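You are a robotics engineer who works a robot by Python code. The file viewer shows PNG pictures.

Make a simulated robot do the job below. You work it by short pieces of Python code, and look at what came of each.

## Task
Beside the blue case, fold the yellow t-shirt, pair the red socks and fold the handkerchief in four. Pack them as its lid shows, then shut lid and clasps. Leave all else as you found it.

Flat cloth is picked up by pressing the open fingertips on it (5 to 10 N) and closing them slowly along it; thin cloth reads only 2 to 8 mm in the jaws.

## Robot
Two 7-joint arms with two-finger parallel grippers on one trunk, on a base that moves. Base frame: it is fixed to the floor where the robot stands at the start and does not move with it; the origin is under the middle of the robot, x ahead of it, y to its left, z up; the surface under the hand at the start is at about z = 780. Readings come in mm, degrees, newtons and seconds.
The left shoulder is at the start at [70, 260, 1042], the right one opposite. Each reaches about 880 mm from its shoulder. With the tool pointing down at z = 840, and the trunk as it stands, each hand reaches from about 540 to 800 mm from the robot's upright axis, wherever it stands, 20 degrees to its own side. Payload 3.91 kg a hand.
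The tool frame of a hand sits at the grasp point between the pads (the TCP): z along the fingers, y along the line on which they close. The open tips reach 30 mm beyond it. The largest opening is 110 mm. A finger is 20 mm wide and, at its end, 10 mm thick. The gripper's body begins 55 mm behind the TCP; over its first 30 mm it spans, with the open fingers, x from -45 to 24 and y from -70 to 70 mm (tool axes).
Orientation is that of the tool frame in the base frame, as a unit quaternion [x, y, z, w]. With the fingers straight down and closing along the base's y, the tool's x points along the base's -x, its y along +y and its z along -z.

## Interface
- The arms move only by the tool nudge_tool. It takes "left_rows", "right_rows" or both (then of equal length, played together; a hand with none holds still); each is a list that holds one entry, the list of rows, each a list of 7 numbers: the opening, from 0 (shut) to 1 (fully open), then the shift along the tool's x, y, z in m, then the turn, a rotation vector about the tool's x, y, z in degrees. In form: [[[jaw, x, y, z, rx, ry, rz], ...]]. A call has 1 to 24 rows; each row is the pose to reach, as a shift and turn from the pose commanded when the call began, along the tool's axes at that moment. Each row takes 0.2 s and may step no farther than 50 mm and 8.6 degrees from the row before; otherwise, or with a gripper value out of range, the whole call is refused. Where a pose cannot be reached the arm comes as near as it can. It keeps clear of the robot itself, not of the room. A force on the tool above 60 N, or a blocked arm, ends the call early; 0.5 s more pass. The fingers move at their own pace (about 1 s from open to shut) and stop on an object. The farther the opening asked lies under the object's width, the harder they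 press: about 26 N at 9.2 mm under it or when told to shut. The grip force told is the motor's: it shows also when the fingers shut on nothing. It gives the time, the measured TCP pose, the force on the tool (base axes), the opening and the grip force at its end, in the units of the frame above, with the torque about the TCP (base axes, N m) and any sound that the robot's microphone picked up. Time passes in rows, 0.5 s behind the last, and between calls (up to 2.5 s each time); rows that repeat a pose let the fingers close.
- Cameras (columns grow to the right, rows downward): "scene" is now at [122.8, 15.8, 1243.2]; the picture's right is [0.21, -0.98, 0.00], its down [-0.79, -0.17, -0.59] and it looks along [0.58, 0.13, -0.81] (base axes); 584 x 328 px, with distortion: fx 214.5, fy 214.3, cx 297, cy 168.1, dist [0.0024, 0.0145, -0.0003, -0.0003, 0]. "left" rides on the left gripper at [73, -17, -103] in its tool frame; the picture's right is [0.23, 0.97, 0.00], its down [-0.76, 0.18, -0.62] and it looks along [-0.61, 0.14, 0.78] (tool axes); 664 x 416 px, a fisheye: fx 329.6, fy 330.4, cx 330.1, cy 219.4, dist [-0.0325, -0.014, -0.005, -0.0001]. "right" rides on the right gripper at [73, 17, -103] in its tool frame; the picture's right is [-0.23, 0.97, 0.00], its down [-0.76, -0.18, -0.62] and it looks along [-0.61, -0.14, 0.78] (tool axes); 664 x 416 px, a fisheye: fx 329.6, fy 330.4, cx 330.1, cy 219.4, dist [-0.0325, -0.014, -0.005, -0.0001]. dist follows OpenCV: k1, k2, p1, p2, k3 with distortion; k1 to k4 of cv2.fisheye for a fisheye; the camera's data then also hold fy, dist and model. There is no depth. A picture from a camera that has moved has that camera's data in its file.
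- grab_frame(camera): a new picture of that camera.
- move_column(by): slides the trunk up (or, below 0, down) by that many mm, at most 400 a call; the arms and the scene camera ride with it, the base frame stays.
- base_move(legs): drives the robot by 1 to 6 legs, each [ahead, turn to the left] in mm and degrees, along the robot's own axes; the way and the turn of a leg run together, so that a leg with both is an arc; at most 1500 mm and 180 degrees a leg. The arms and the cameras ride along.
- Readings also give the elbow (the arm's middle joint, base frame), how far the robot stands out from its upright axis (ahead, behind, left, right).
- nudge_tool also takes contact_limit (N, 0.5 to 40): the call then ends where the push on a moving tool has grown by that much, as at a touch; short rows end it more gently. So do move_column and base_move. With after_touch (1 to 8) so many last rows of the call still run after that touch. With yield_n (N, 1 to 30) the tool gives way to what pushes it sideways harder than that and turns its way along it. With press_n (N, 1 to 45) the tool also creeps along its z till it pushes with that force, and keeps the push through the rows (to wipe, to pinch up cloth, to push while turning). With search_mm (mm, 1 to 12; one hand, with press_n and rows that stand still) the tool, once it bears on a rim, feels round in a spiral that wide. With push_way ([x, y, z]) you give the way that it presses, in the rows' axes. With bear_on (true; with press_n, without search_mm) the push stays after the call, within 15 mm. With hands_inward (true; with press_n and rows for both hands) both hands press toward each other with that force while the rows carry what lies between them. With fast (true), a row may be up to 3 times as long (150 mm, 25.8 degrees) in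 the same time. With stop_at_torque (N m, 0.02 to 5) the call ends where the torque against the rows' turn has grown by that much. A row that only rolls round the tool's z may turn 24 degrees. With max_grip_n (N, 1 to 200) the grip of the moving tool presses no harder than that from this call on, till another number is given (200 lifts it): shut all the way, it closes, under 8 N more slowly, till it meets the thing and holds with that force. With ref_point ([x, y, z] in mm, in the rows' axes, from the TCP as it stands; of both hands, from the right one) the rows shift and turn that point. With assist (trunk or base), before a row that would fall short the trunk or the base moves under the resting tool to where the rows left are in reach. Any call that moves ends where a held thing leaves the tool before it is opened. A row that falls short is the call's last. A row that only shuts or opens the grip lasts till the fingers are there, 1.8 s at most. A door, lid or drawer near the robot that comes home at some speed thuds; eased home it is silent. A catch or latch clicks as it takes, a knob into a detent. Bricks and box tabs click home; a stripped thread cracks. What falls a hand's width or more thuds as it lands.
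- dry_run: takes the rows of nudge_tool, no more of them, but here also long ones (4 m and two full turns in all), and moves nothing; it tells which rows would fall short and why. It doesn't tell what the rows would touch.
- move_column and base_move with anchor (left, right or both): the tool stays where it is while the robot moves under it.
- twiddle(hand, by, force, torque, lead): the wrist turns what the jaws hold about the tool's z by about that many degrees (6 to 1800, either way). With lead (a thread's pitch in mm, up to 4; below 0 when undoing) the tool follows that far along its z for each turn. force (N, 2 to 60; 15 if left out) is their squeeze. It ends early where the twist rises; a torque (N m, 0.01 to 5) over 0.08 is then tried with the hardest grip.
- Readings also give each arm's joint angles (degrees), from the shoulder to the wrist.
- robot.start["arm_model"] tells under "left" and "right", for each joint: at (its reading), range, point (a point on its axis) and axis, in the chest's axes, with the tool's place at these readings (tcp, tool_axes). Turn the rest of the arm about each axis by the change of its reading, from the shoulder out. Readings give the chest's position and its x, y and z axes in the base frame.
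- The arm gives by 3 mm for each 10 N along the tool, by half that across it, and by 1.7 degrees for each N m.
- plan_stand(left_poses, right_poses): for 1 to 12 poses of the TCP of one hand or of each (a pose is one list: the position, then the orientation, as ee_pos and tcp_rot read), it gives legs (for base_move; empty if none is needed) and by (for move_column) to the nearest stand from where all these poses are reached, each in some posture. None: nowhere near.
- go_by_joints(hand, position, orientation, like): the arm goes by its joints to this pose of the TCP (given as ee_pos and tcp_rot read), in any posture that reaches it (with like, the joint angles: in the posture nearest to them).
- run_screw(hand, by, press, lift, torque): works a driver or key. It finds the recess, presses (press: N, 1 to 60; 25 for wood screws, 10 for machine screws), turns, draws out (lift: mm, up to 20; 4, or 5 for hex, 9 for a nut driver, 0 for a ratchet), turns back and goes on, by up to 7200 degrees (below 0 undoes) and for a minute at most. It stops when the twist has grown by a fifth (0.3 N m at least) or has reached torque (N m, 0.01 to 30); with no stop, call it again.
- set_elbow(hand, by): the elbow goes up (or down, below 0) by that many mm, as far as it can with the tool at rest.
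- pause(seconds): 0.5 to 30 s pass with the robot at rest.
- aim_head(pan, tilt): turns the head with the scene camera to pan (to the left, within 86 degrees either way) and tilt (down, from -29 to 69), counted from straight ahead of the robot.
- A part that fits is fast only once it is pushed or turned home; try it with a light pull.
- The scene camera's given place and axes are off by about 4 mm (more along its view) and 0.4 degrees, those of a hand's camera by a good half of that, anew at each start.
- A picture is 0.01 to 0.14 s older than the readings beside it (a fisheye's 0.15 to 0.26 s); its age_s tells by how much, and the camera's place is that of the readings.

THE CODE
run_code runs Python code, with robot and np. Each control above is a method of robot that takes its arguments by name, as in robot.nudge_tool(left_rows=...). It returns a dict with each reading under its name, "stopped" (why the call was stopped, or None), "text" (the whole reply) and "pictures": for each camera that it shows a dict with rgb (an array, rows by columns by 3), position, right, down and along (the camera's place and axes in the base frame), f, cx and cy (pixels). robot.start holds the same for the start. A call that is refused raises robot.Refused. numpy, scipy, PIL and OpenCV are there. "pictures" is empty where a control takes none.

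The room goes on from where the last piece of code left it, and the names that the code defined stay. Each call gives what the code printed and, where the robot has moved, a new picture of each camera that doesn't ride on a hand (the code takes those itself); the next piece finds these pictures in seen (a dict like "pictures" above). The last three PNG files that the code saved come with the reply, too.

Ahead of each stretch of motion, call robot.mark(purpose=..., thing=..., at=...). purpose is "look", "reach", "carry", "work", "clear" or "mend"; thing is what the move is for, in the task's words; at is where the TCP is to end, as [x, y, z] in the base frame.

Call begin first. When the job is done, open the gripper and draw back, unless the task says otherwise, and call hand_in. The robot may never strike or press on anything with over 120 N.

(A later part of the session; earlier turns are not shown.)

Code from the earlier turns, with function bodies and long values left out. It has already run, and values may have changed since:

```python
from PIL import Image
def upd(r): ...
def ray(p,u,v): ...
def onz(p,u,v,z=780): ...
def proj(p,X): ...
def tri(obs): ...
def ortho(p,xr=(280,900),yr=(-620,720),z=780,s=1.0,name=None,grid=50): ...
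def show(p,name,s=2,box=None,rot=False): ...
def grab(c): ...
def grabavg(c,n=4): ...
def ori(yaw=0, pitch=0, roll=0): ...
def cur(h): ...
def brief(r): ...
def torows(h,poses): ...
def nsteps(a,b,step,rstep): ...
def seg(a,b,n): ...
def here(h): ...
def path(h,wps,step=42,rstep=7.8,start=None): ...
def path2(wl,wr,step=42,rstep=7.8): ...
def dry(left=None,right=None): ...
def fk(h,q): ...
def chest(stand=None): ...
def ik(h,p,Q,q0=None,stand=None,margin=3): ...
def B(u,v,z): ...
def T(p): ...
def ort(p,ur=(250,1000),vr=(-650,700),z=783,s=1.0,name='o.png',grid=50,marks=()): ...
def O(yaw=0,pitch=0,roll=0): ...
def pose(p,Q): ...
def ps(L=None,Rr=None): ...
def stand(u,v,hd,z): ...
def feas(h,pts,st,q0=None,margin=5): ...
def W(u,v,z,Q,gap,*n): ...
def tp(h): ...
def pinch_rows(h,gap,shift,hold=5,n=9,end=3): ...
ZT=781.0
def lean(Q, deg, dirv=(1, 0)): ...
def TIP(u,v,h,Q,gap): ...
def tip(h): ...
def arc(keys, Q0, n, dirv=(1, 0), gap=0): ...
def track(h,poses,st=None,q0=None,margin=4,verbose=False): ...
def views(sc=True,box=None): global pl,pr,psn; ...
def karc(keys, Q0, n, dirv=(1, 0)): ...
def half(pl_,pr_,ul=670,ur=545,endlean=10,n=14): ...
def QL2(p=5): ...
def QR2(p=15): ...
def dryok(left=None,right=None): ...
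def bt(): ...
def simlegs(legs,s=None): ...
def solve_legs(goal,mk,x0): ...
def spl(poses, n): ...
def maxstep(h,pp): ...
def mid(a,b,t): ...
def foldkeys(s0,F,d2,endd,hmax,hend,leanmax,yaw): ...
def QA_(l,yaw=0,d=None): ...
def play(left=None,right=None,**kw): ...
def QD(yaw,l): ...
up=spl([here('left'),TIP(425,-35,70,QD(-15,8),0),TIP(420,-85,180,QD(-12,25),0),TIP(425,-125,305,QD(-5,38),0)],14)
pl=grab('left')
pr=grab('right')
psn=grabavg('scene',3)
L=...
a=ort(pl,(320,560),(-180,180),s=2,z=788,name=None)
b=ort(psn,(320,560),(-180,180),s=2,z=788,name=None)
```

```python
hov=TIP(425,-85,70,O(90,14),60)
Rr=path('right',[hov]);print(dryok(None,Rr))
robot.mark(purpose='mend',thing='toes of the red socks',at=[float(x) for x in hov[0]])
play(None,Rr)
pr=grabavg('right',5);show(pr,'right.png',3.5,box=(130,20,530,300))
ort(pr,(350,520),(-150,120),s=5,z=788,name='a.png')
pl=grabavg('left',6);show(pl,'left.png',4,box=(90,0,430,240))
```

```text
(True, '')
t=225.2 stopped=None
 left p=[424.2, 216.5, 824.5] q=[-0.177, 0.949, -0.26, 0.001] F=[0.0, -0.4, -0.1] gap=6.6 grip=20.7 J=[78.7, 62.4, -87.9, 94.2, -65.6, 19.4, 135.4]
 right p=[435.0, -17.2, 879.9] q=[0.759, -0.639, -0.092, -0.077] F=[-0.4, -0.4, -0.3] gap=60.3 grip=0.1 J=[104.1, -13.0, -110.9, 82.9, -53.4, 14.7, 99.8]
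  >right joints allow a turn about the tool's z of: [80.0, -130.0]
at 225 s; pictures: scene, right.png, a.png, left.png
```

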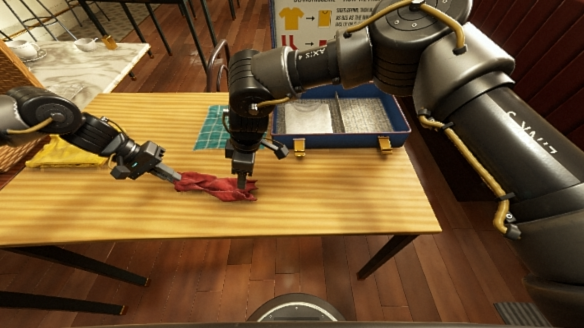

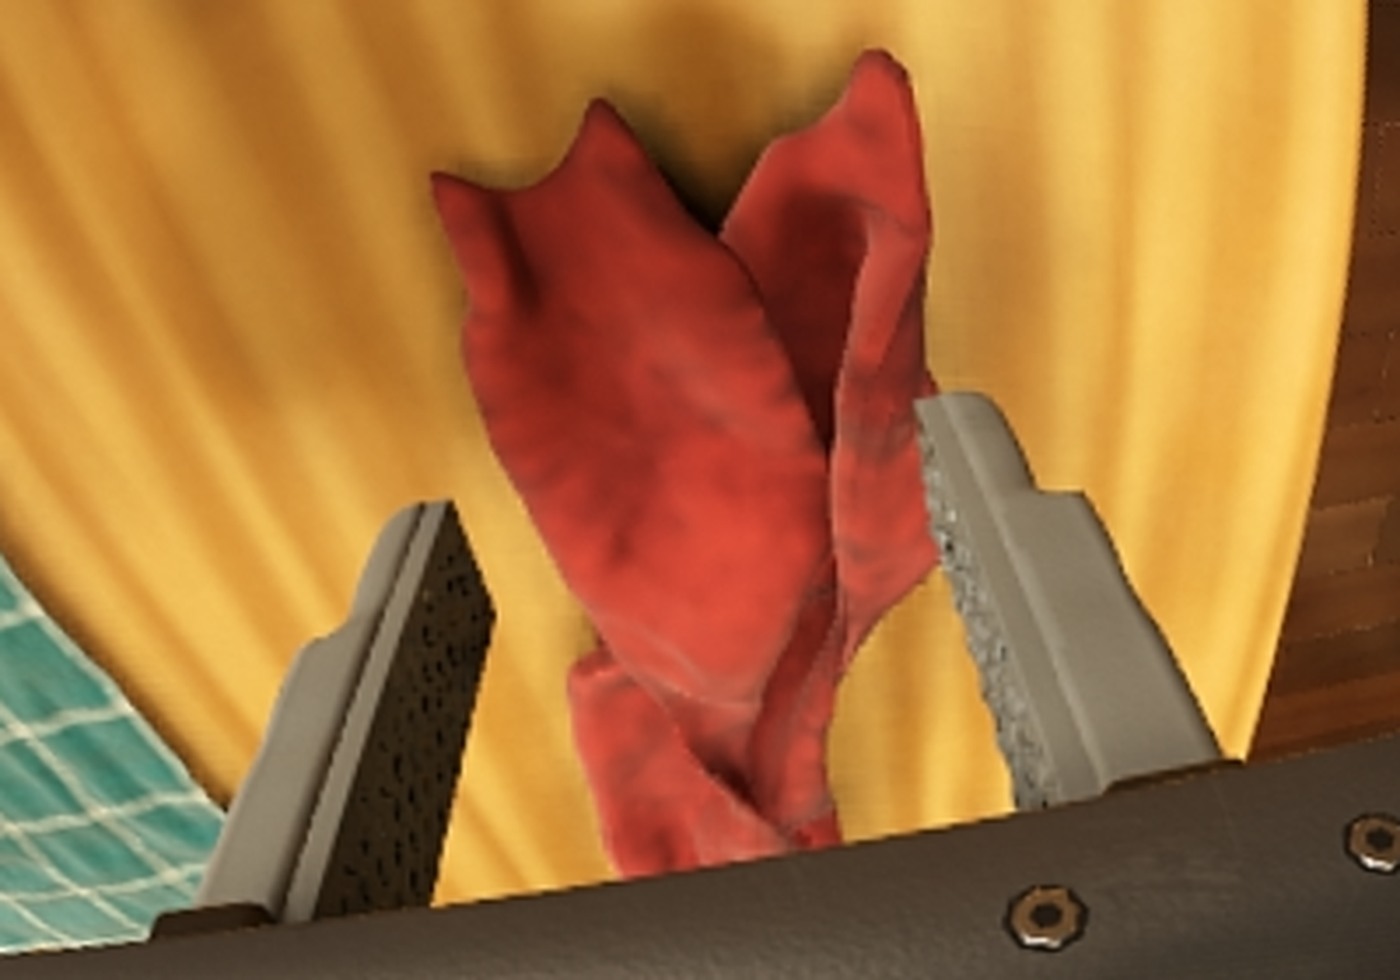

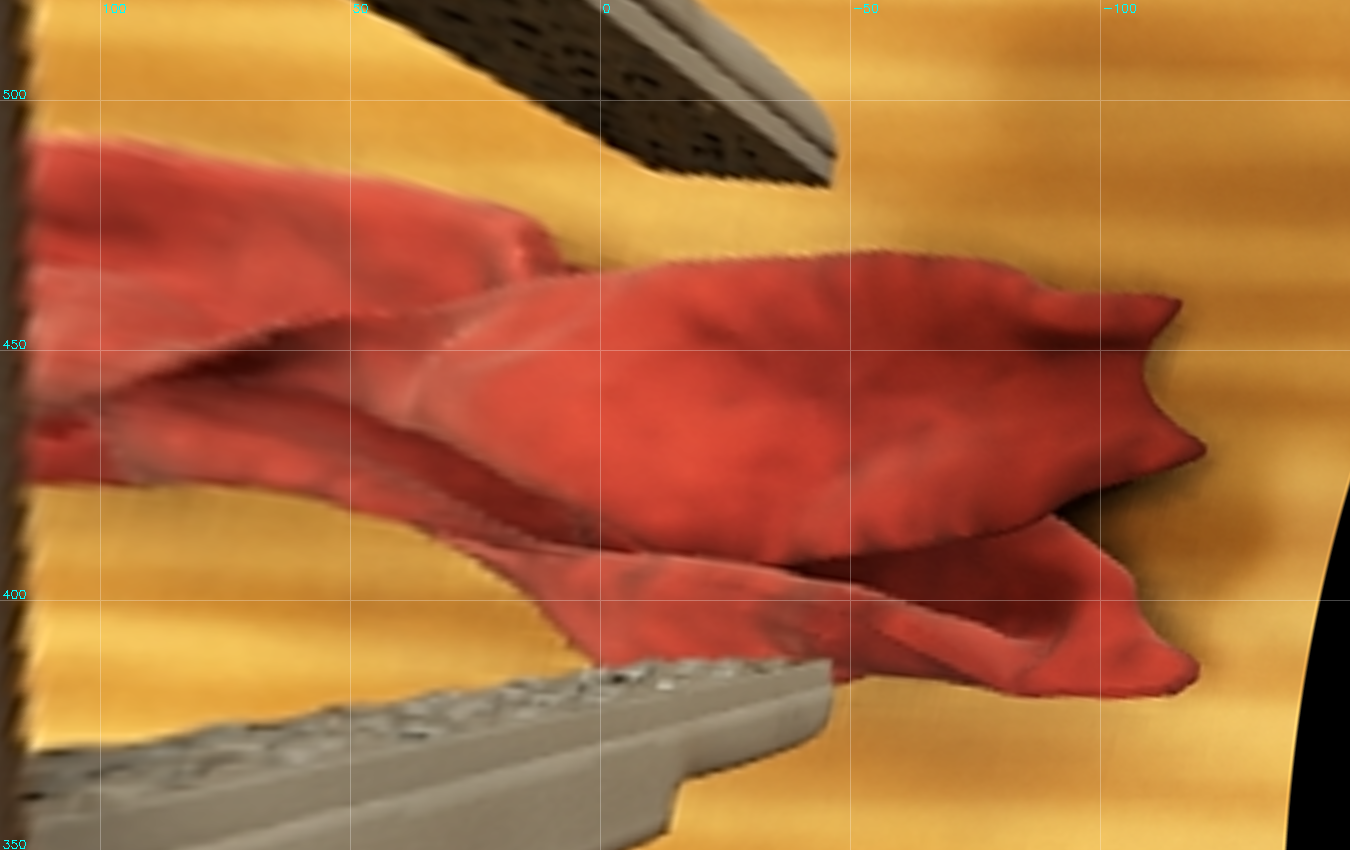

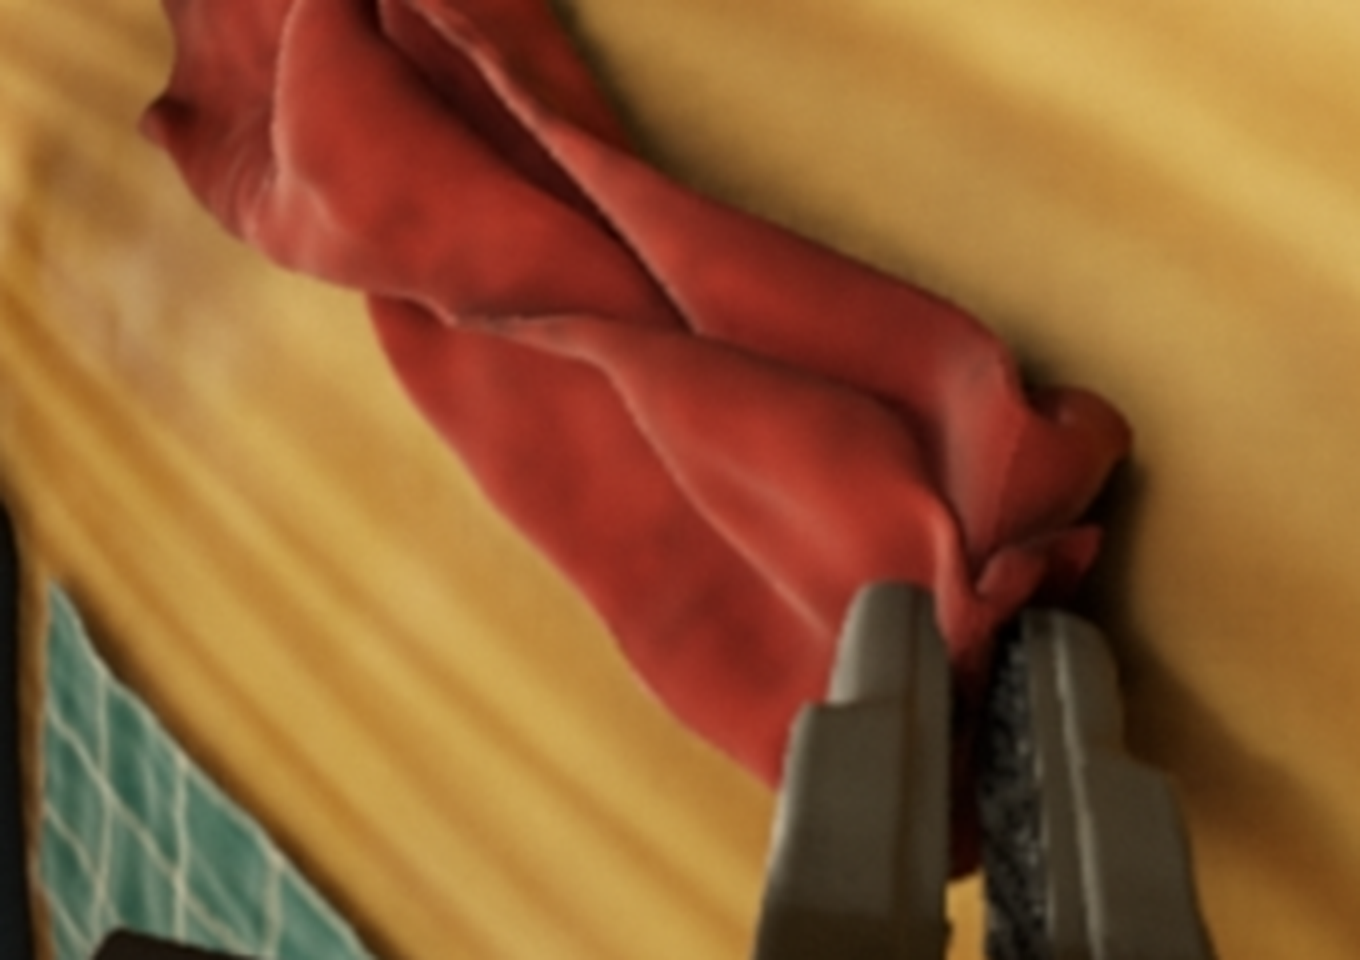

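```python
def QE(yaw,l): 
    y=np.radians(yaw);return lean(O(yaw),l,(-np.sin(y),np.cos(y)))
wl=[here('left'),TIP(450,85,100,QE(0,25),0),TIP(440,-10,225,QE(-40,20),0),TIP(425,-90,305,QE(-95,10),0)]
L=spl(wl,22)
wr=[here('right'),TIP(425,-220,120,O(88,25),60),TIP(425,-340,150,O(86,45),80),TIP(425,-370,160,O(85,58),100)]
Rr=spl(wr,22)
print(dryok(L,Rr),track('left',L)[0],maxstep('left',L))
```

```text
(True, '') [0, 0, 0, 0, 0, 0, 0, 0, 0, 0, 0, 0, 0, 0, 0, 0, 0, 0, 0, 0, 0, 0] (np.float64(24.3), np.float64(8.6))
at 225 s; pictures: scene
```

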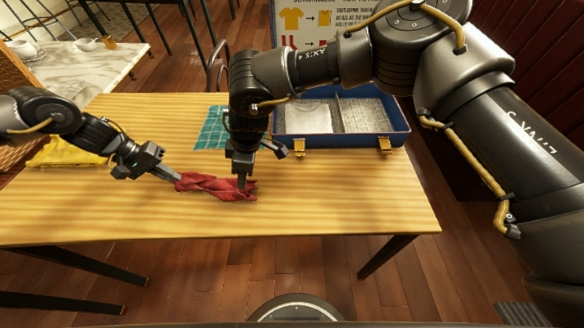

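```python
robot.mark(purpose='mend',thing='lay the red socks flat again',at=[float(x) for x in L[-1][0]])
play(L,Rr);upd(robot.pause(seconds=3));print(tip('left'))
pl=grab('left');pr=grab('right');psn=grabavg('scene',3)
show(psn,'scene.png',7,box=(170,80,330,215));show(pl,'left.png',2);show(pr,'right.png',2,rot=True)
```

```text
t=230.6 stopped=None
 left p=[439.9, -14.6, 1114.7] q=[0.673, 0.734, -0.066, -0.06] F=[-0.1, -0.1, -0.3] gap=5.5 grip=18.6 J=[138.9, 12.0, -123.4, 96.2, -68.3, 54.9, 73.0]
 right p=[485.4, -316.4, 956.4] q=[0.645, -0.59, -0.357, -0.329] F=[-0.6, -0.4, -0.4] gap=100.2 grip=0.1 J=[96.5, 57.8, -107.1, 119.1, -23.5, 19.8, 73.4]
  >left joints allow a turn about the tool's z of: [260.0, -100.0]
  >right joints allow a turn about the tool's z of: [100.0, -250.0]
[425.3 -90.1 304.1]
at 234 s; pictures: scene, scene.png, left.png, right.png
```

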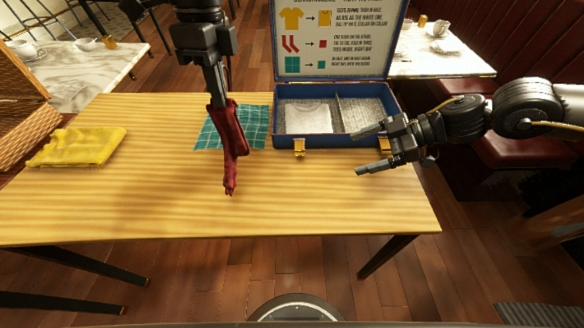

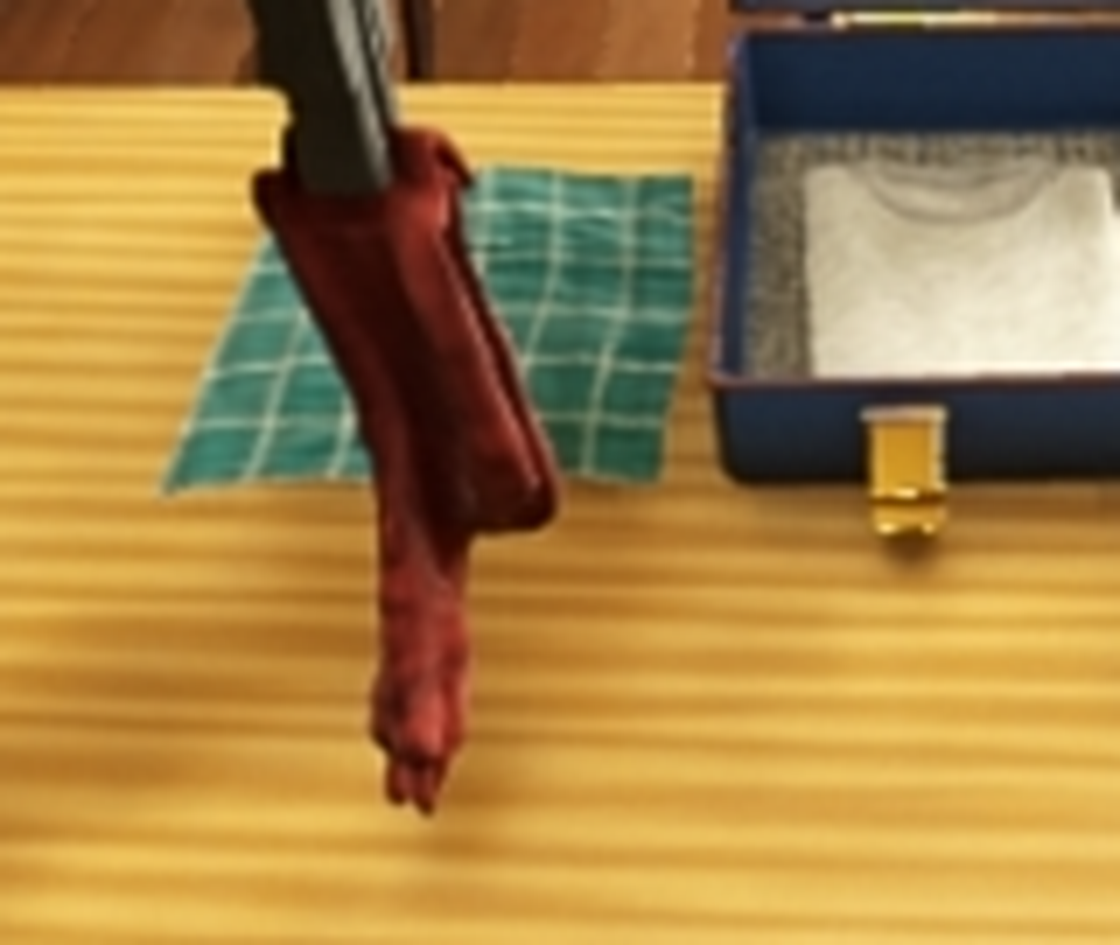

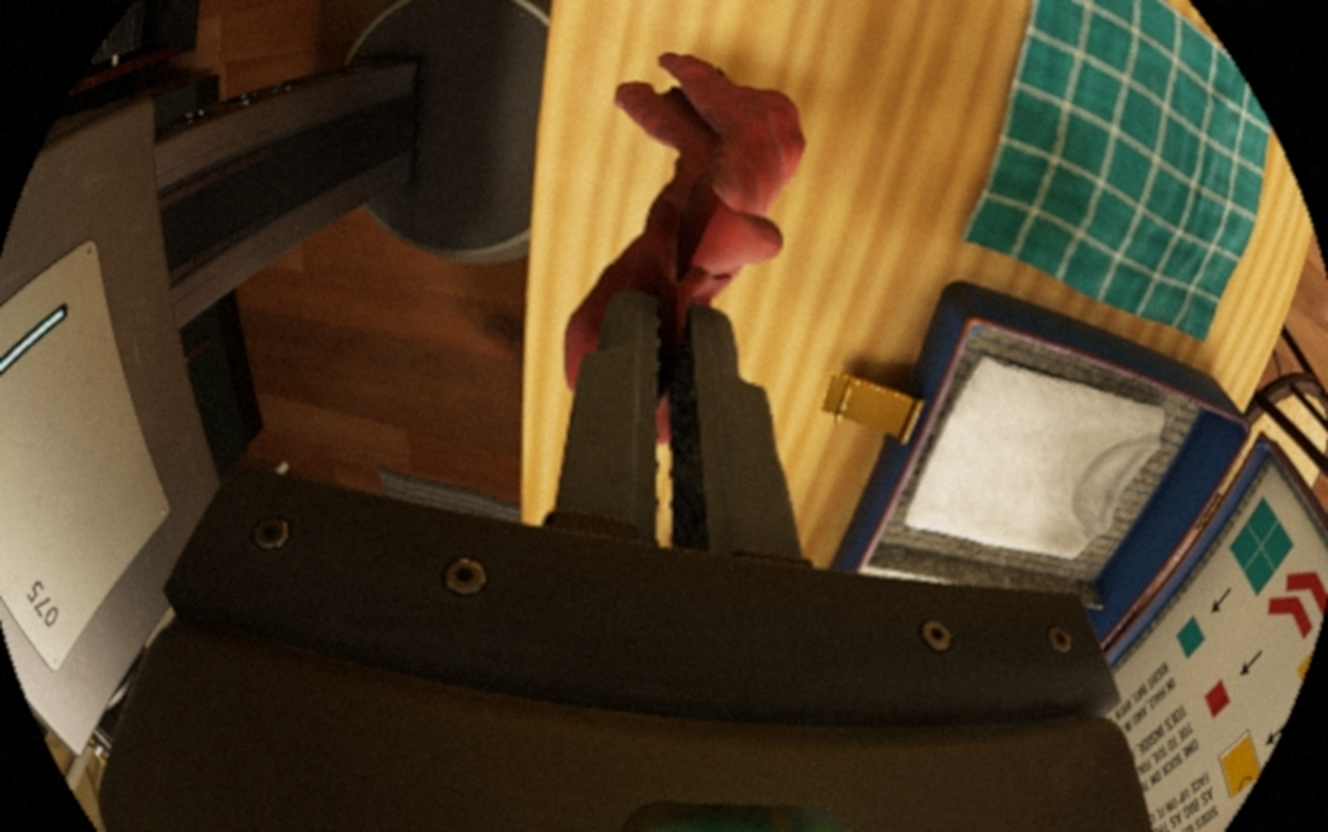

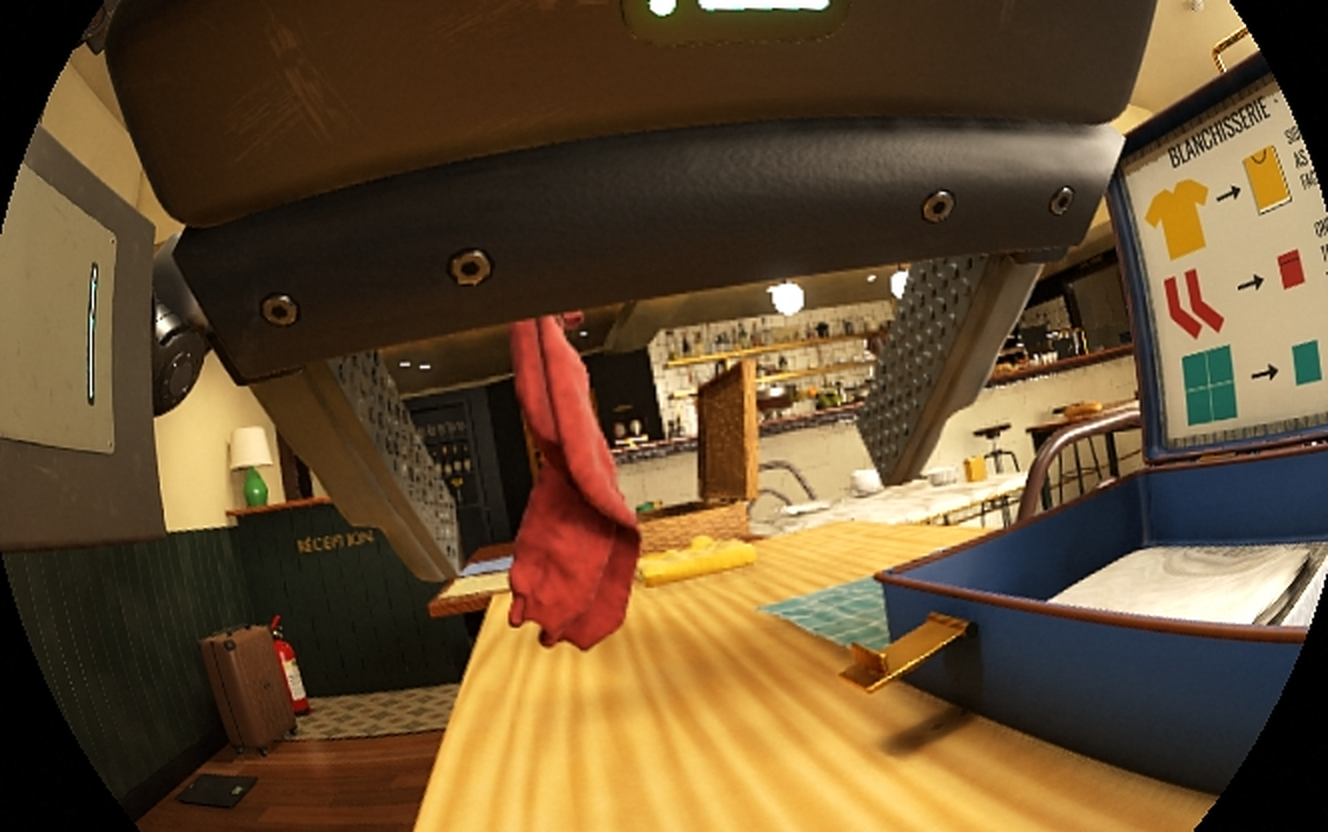

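```python
X,e=tri([(pr,664-585/2,416-650/2),(psn,170+428/7,80+812/7)]);print(T(X)-[0,0,ZT],e)
L=spl([here('left'),TIP(392,-150,292,QE(-95,10),0),TIP(396,-146,258,QE(-95,10),0),TIP(420,-108,218,QE(-90,10),0),TIP(444,-72,172,QE(-72,12),0)],18)
print(dryok(L),maxstep('left',L))
play(L);print(tip('left'))
pl=grab('left');pr=grabavg('right',2);psn=grabavg('scene',4)
show(psn,'scene.png',7,box=(170,100,330,235));show(pl,'left.png',2);show(pr,'right.png',4,box=(230,0,530,230),rot=True)
```

```text
[398.3 -44.1  37.1] [array([ 5.1, -5.1]), array([-0.4, -3.9])]
(True, '') (np.float64(22.9), np.float64(5.3))
t=237.9 stopped=None
 left p=[455.3, 8.9, 982.3] q=[0.513, 0.852, -0.085, -0.056] F=[-0.2, 0.1, -0.3] gap=5.5 grip=18.6 J=[122.1, 19.3, -122.1, 100.9, -62.7, 37.5, 98.6]
 right p=[485.4, -316.7, 956.4] q=[0.645, -0.59, -0.357, -0.329] F=[-0.5, -0.4, -0.7] gap=100.2 grip=0.0 J=[96.4, 57.7, -107.1, 119.0, -23.5, 19.8, 73.4]
  >left joints allow a turn about the tool's z of: [280.0, -70.0]
[444.1 -71.9 171.9]
at 238 s; pictures: scene, scene.png, left.png, right.png
```

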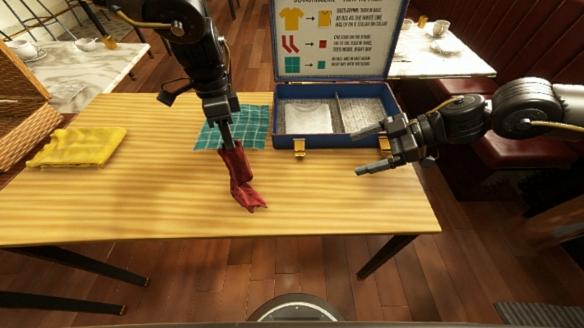

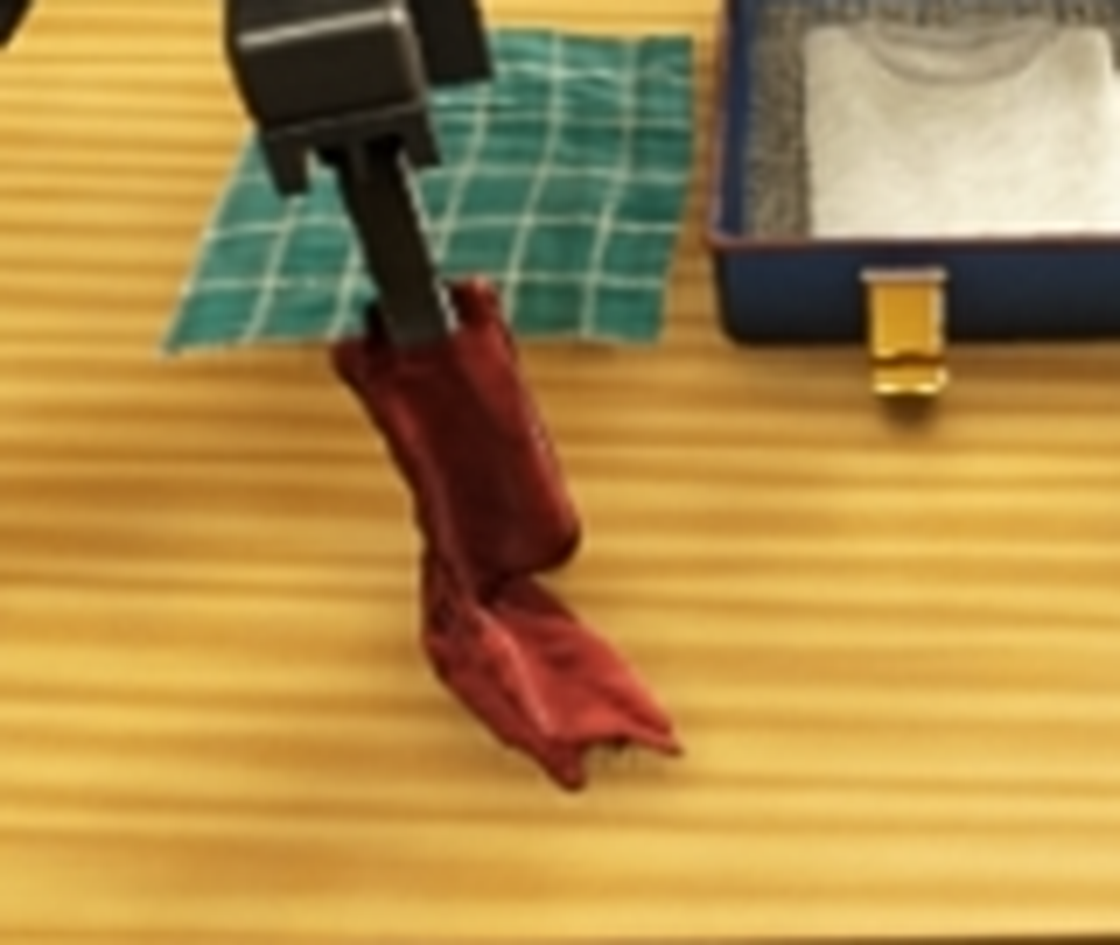

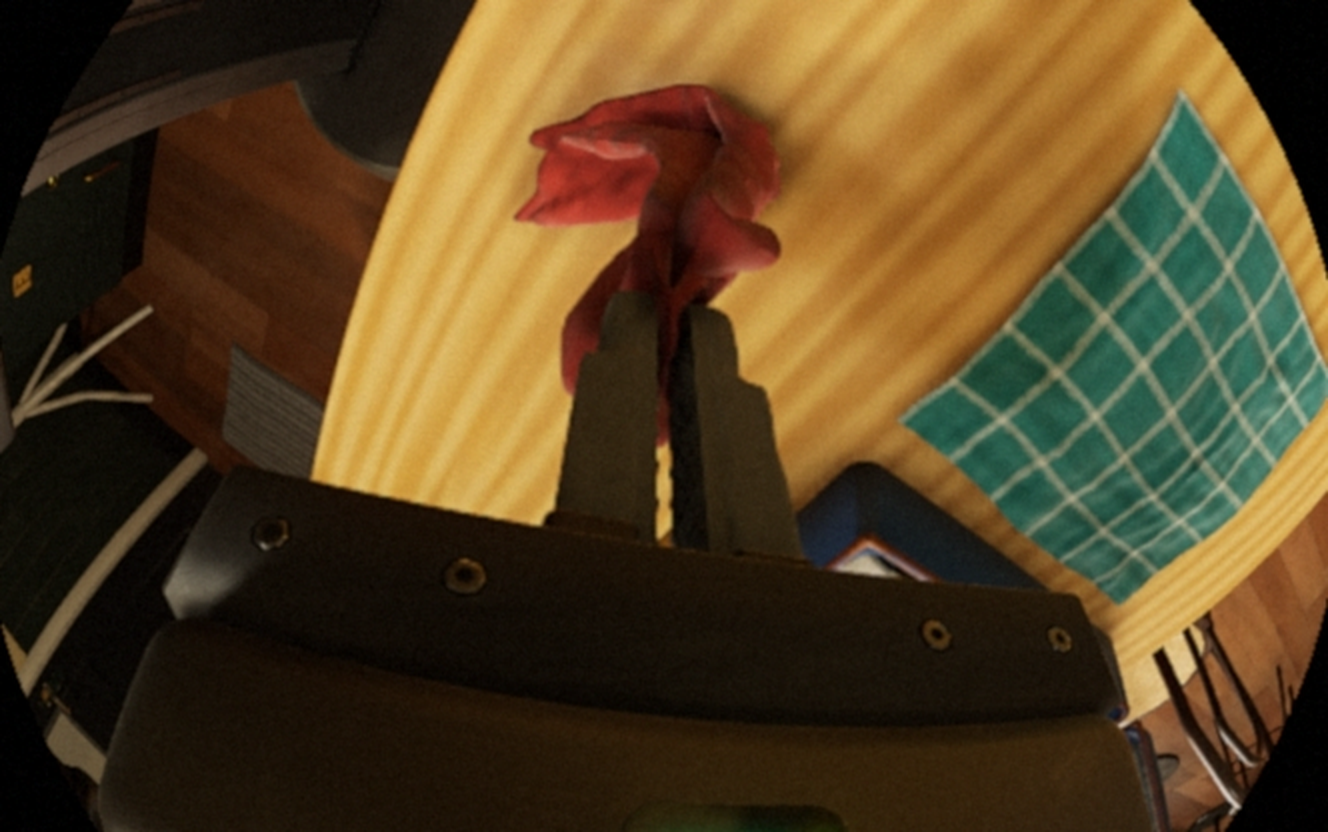

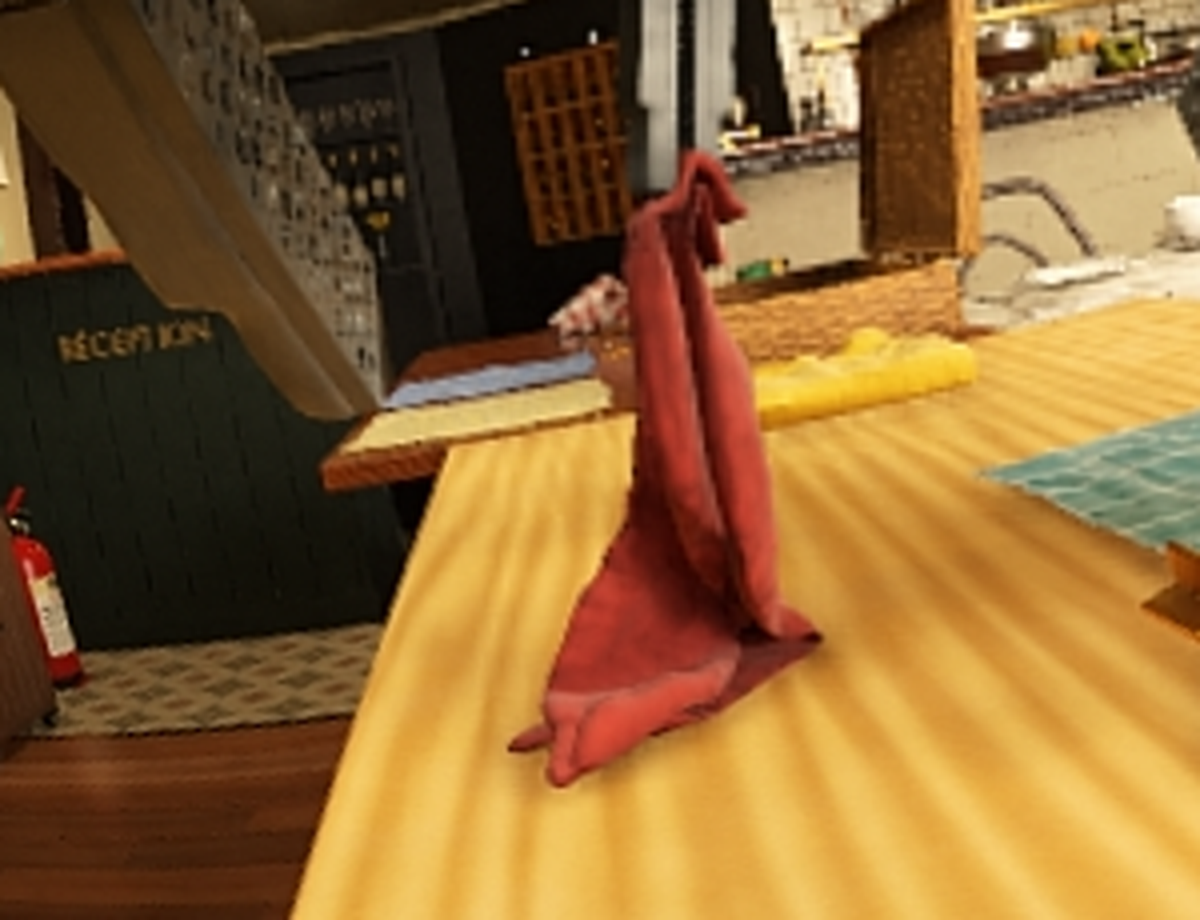

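```python
L=spl([here('left'),TIP(466,-22,135,QE(-42,14),0),TIP(478,35,92,QE(-14,18),0),TIP(470,85,48,QE(8,22),0),TIP(462,108,16,QE(16,24),0)],22)
print(dryok(L),maxstep('left',L))
play(L);print(tip('left'))
pl=grabavg('left',3);pr=grabavg('right',2);psn=grabavg('scene',6)
show(psn,'scene.png',9,box=(150,140,300,230));show(pl,'left.png',2);show(pr,'right.png',5,box=(230,0,480,160),rot=True)
```

```text
(True, '') (np.float64(14.1), np.float64(5.7))
t=242.8 stopped=None
 left p=[430.4, 196.5, 822.8] q=[-0.221, 0.952, -0.206, 0.049] F=[0.1, -0.3, 0.0] gap=5.2 grip=17.3 J=[100.1, 59.8, -120.6, 105.4, -46.0, 10.7, 153.0]
 right p=[485.2, -316.0, 956.6] q=[0.645, -0.59, -0.357, -0.329] F=[-0.5, -0.5, -0.4] gap=100.2 grip=0.1 J=[96.4, 57.7, -107.1, 119.0, -23.5, 19.8, 73.4]
  >left joints allow a turn about the tool's z of: [330.0, -20.0]
[461.5 106.9  14.5]
at 243 s; pictures: scene, scene.png, left.png, right.png
```

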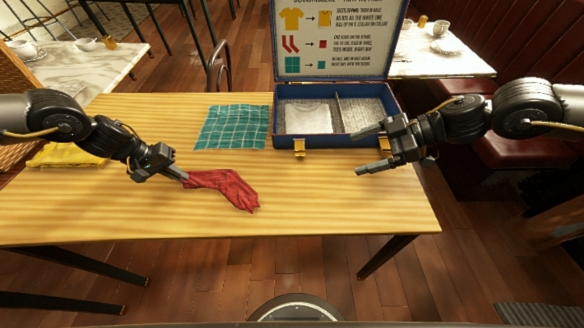

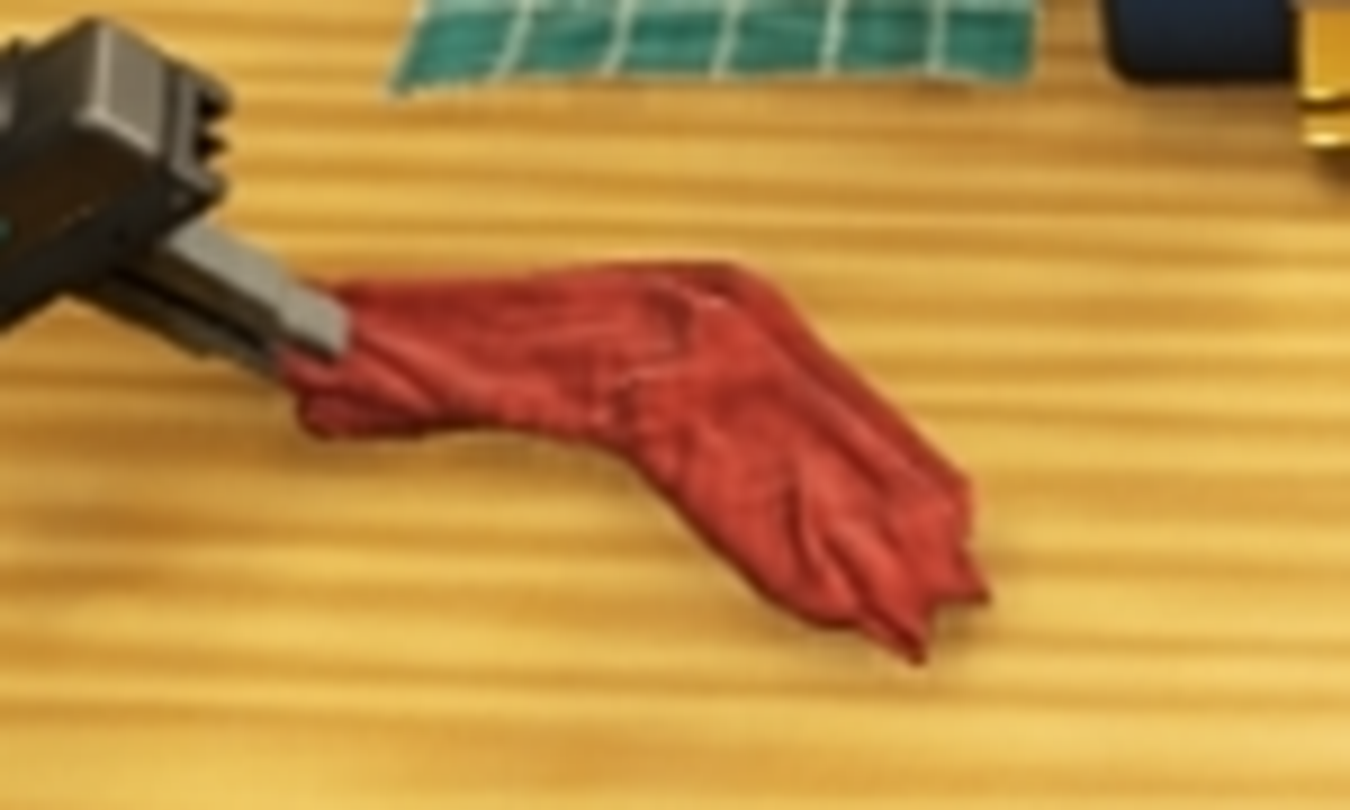

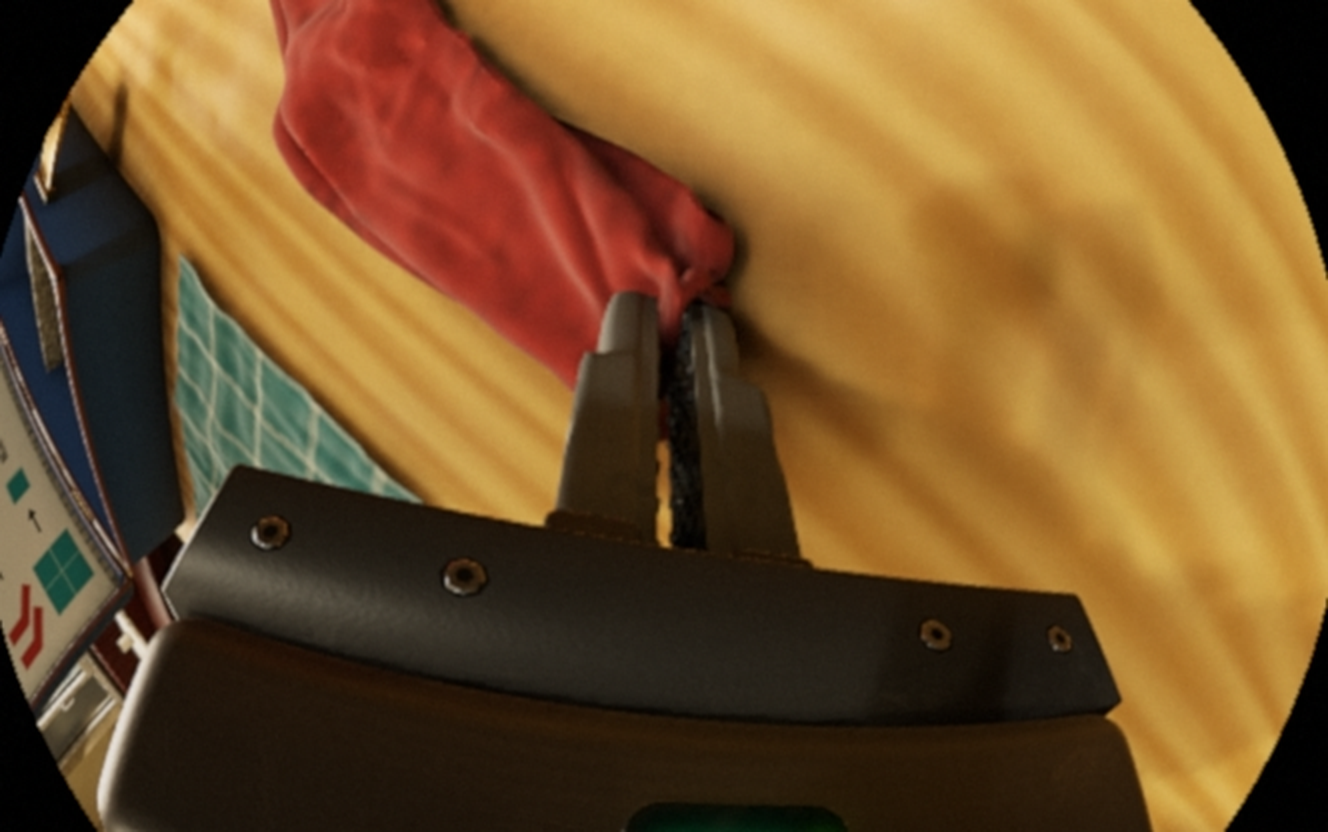

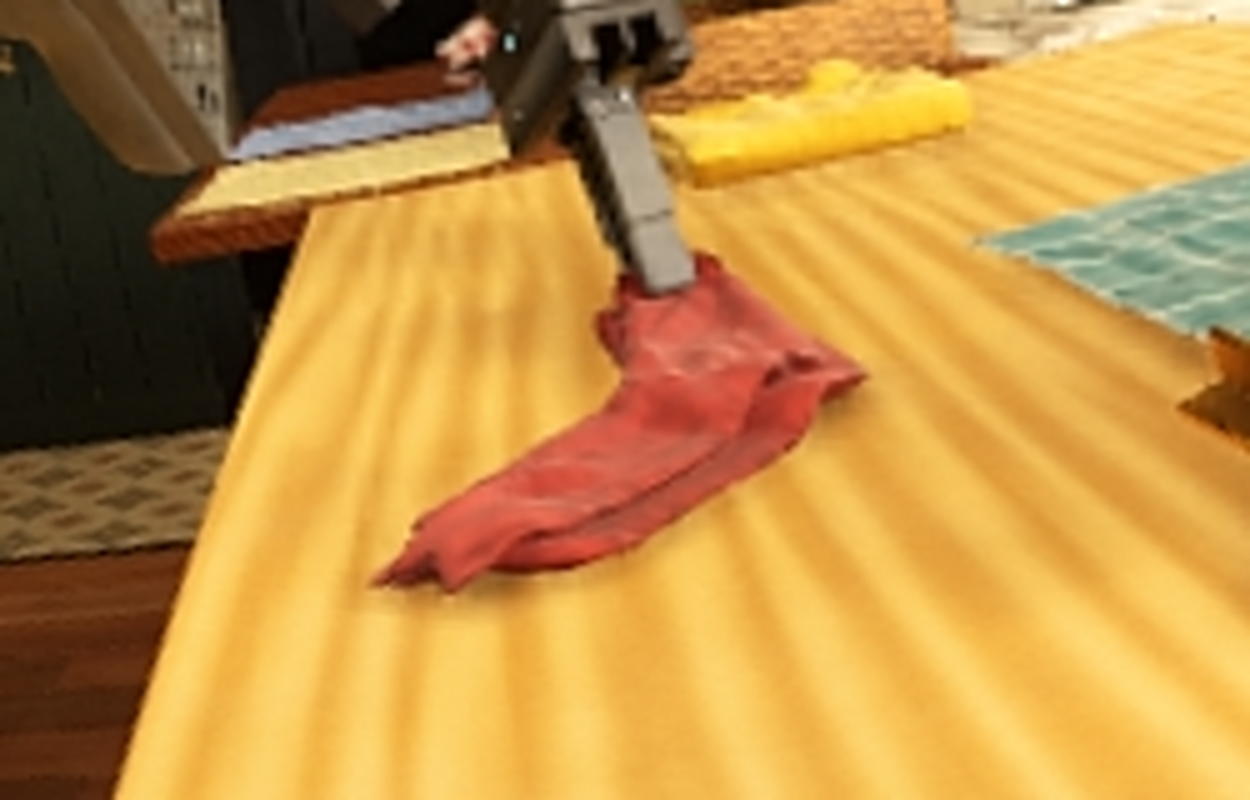

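```python
ort(psn,(320,560),(-160,180),s=3.5,z=788,name='a.png')
d1=np.array([-0.68,-0.733]);toe=np.array([352,-112.]);d2=np.array([0.45,0.893])
def QF(l,dirv):  # closing across dirv, camera on the +dirv side, body leaning l toward dirv
    return lean(O(np.degrees(np.arctan2(dirv[1],dirv[0]))-180),l,tuple(dirv))
q0=[108,5,-130,115,-70,-8,70]
for st in (None,stand(-110,-223,-1,1134),stand(-51,-224,-15,1134),stand(-51,-224,-1,1230)):
    out=[]
    for l in (-30,-40,-50): out.append(track('left',[TIP(*(toe-d1*24),8,QF(l,-d1),0)],st,q0,3)[0][0])
    for l in (45,55): out.append(track('left',[TIP(455,10,25,QF(l,d2),0)],st,[100,30,-125,90,-50,40,40],3)[0][0])
    print(out)
```

```text
[0, 14, 64, 0, 0]
[0, 0, 37, 0, 0]
[0, 0, 25, 0, 0]
[0, 17, 66, 0, 0]
at 243 s; pictures: a.png
```

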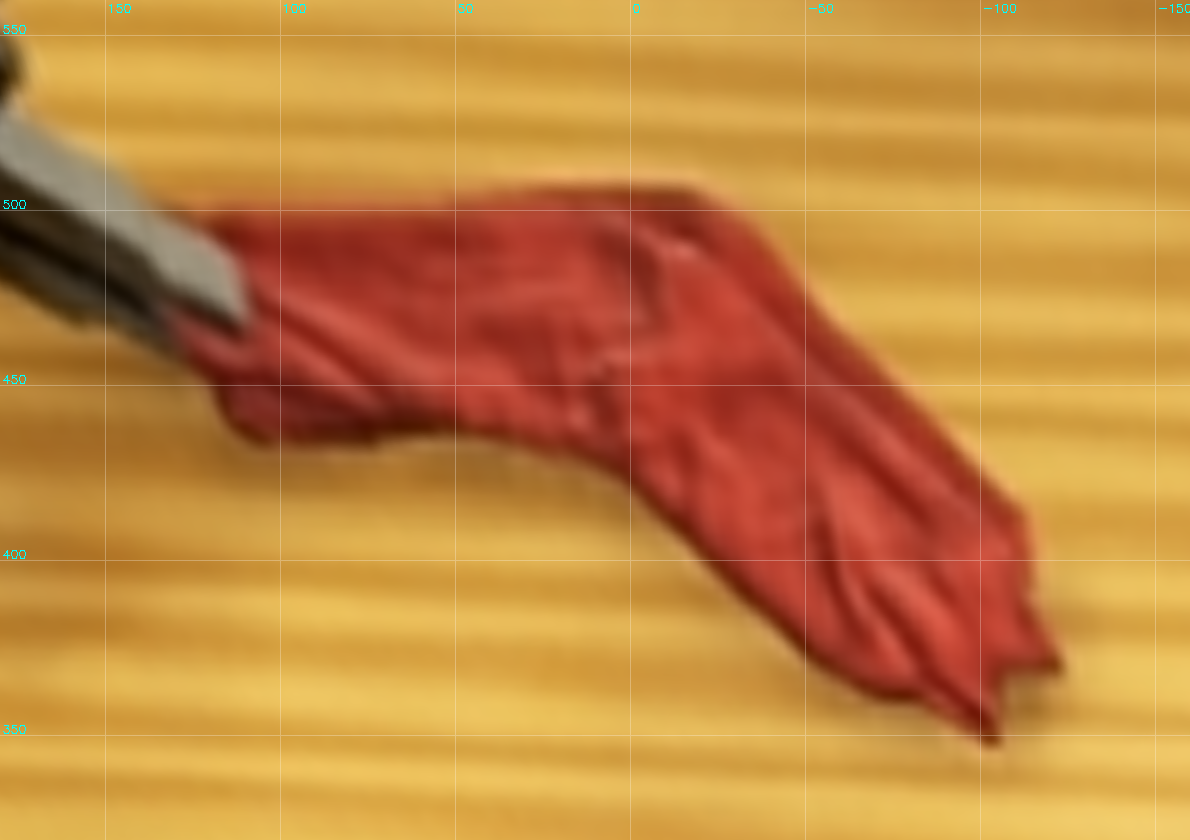

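```python
dl=np.array([0.15,-0.99]);e=tip('left')[:2]
toe=np.array([354,-118.])
L=spl([here('left'),TIP(*e,12,QE(10,6),0),TIP(*e,5,QE(9,0),0)],5)
L+=[TIP(*(e-dl*s),5,QE(9,0),g) for s,g in ((2,12),(6,20),(10,28),(14,36))]
hov=TIP(*(toe-d1*24+d1*10),42,QF(-35,-d1),40)
L+=spl([L[-1],TIP(*(e-dl*14),40,QE(0,0),38),TIP(430,20,85,O(-60),40),TIP(385,-75,70,QF(-18,[0.4,0.92]),40),hov],22)
print(dryok(L[::2]+[hov,TIP(*(toe-d1*24),8,QF(-35,-d1),40)]),maxstep('left',L))
robot.mark(purpose='reach',thing='toes of the red socks',at=[float(x) for x in hov[0]])
play(L);print(tip('left'))
views(box=(150,120,330,240))
ort(pl,(320,560),(-160,180),s=3.5,z=788,name='right.png',marks=[toe])
```

```text
(True, '') (np.float64(26.3), np.float64(13.3))
t=252.0 stopped=None
 left p=[367.2, -57.8, 847.9] q=[0.838, 0.455, 0.265, -0.142] F=[0.0, 0.1, 0.2] gap=39.4 grip=0.1 J=[110.6, -19.4, -127.4, 125.8, -77.7, -3.9, 96.8]
 right p=[485.3, -316.9, 956.2] q=[0.645, -0.59, -0.357, -0.329] F=[-0.5, -0.6, -0.5] gap=100.2 grip=0.0 J=[96.4, 57.7, -107.1, 119.0, -23.5, 19.8, 73.3]
  >left joints allow a turn about the tool's z of: [240.0, -70.0]
[ 363.4 -108.2   42.3]
at 252 s; pictures: scene, left.png, scene.png, right.png
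```

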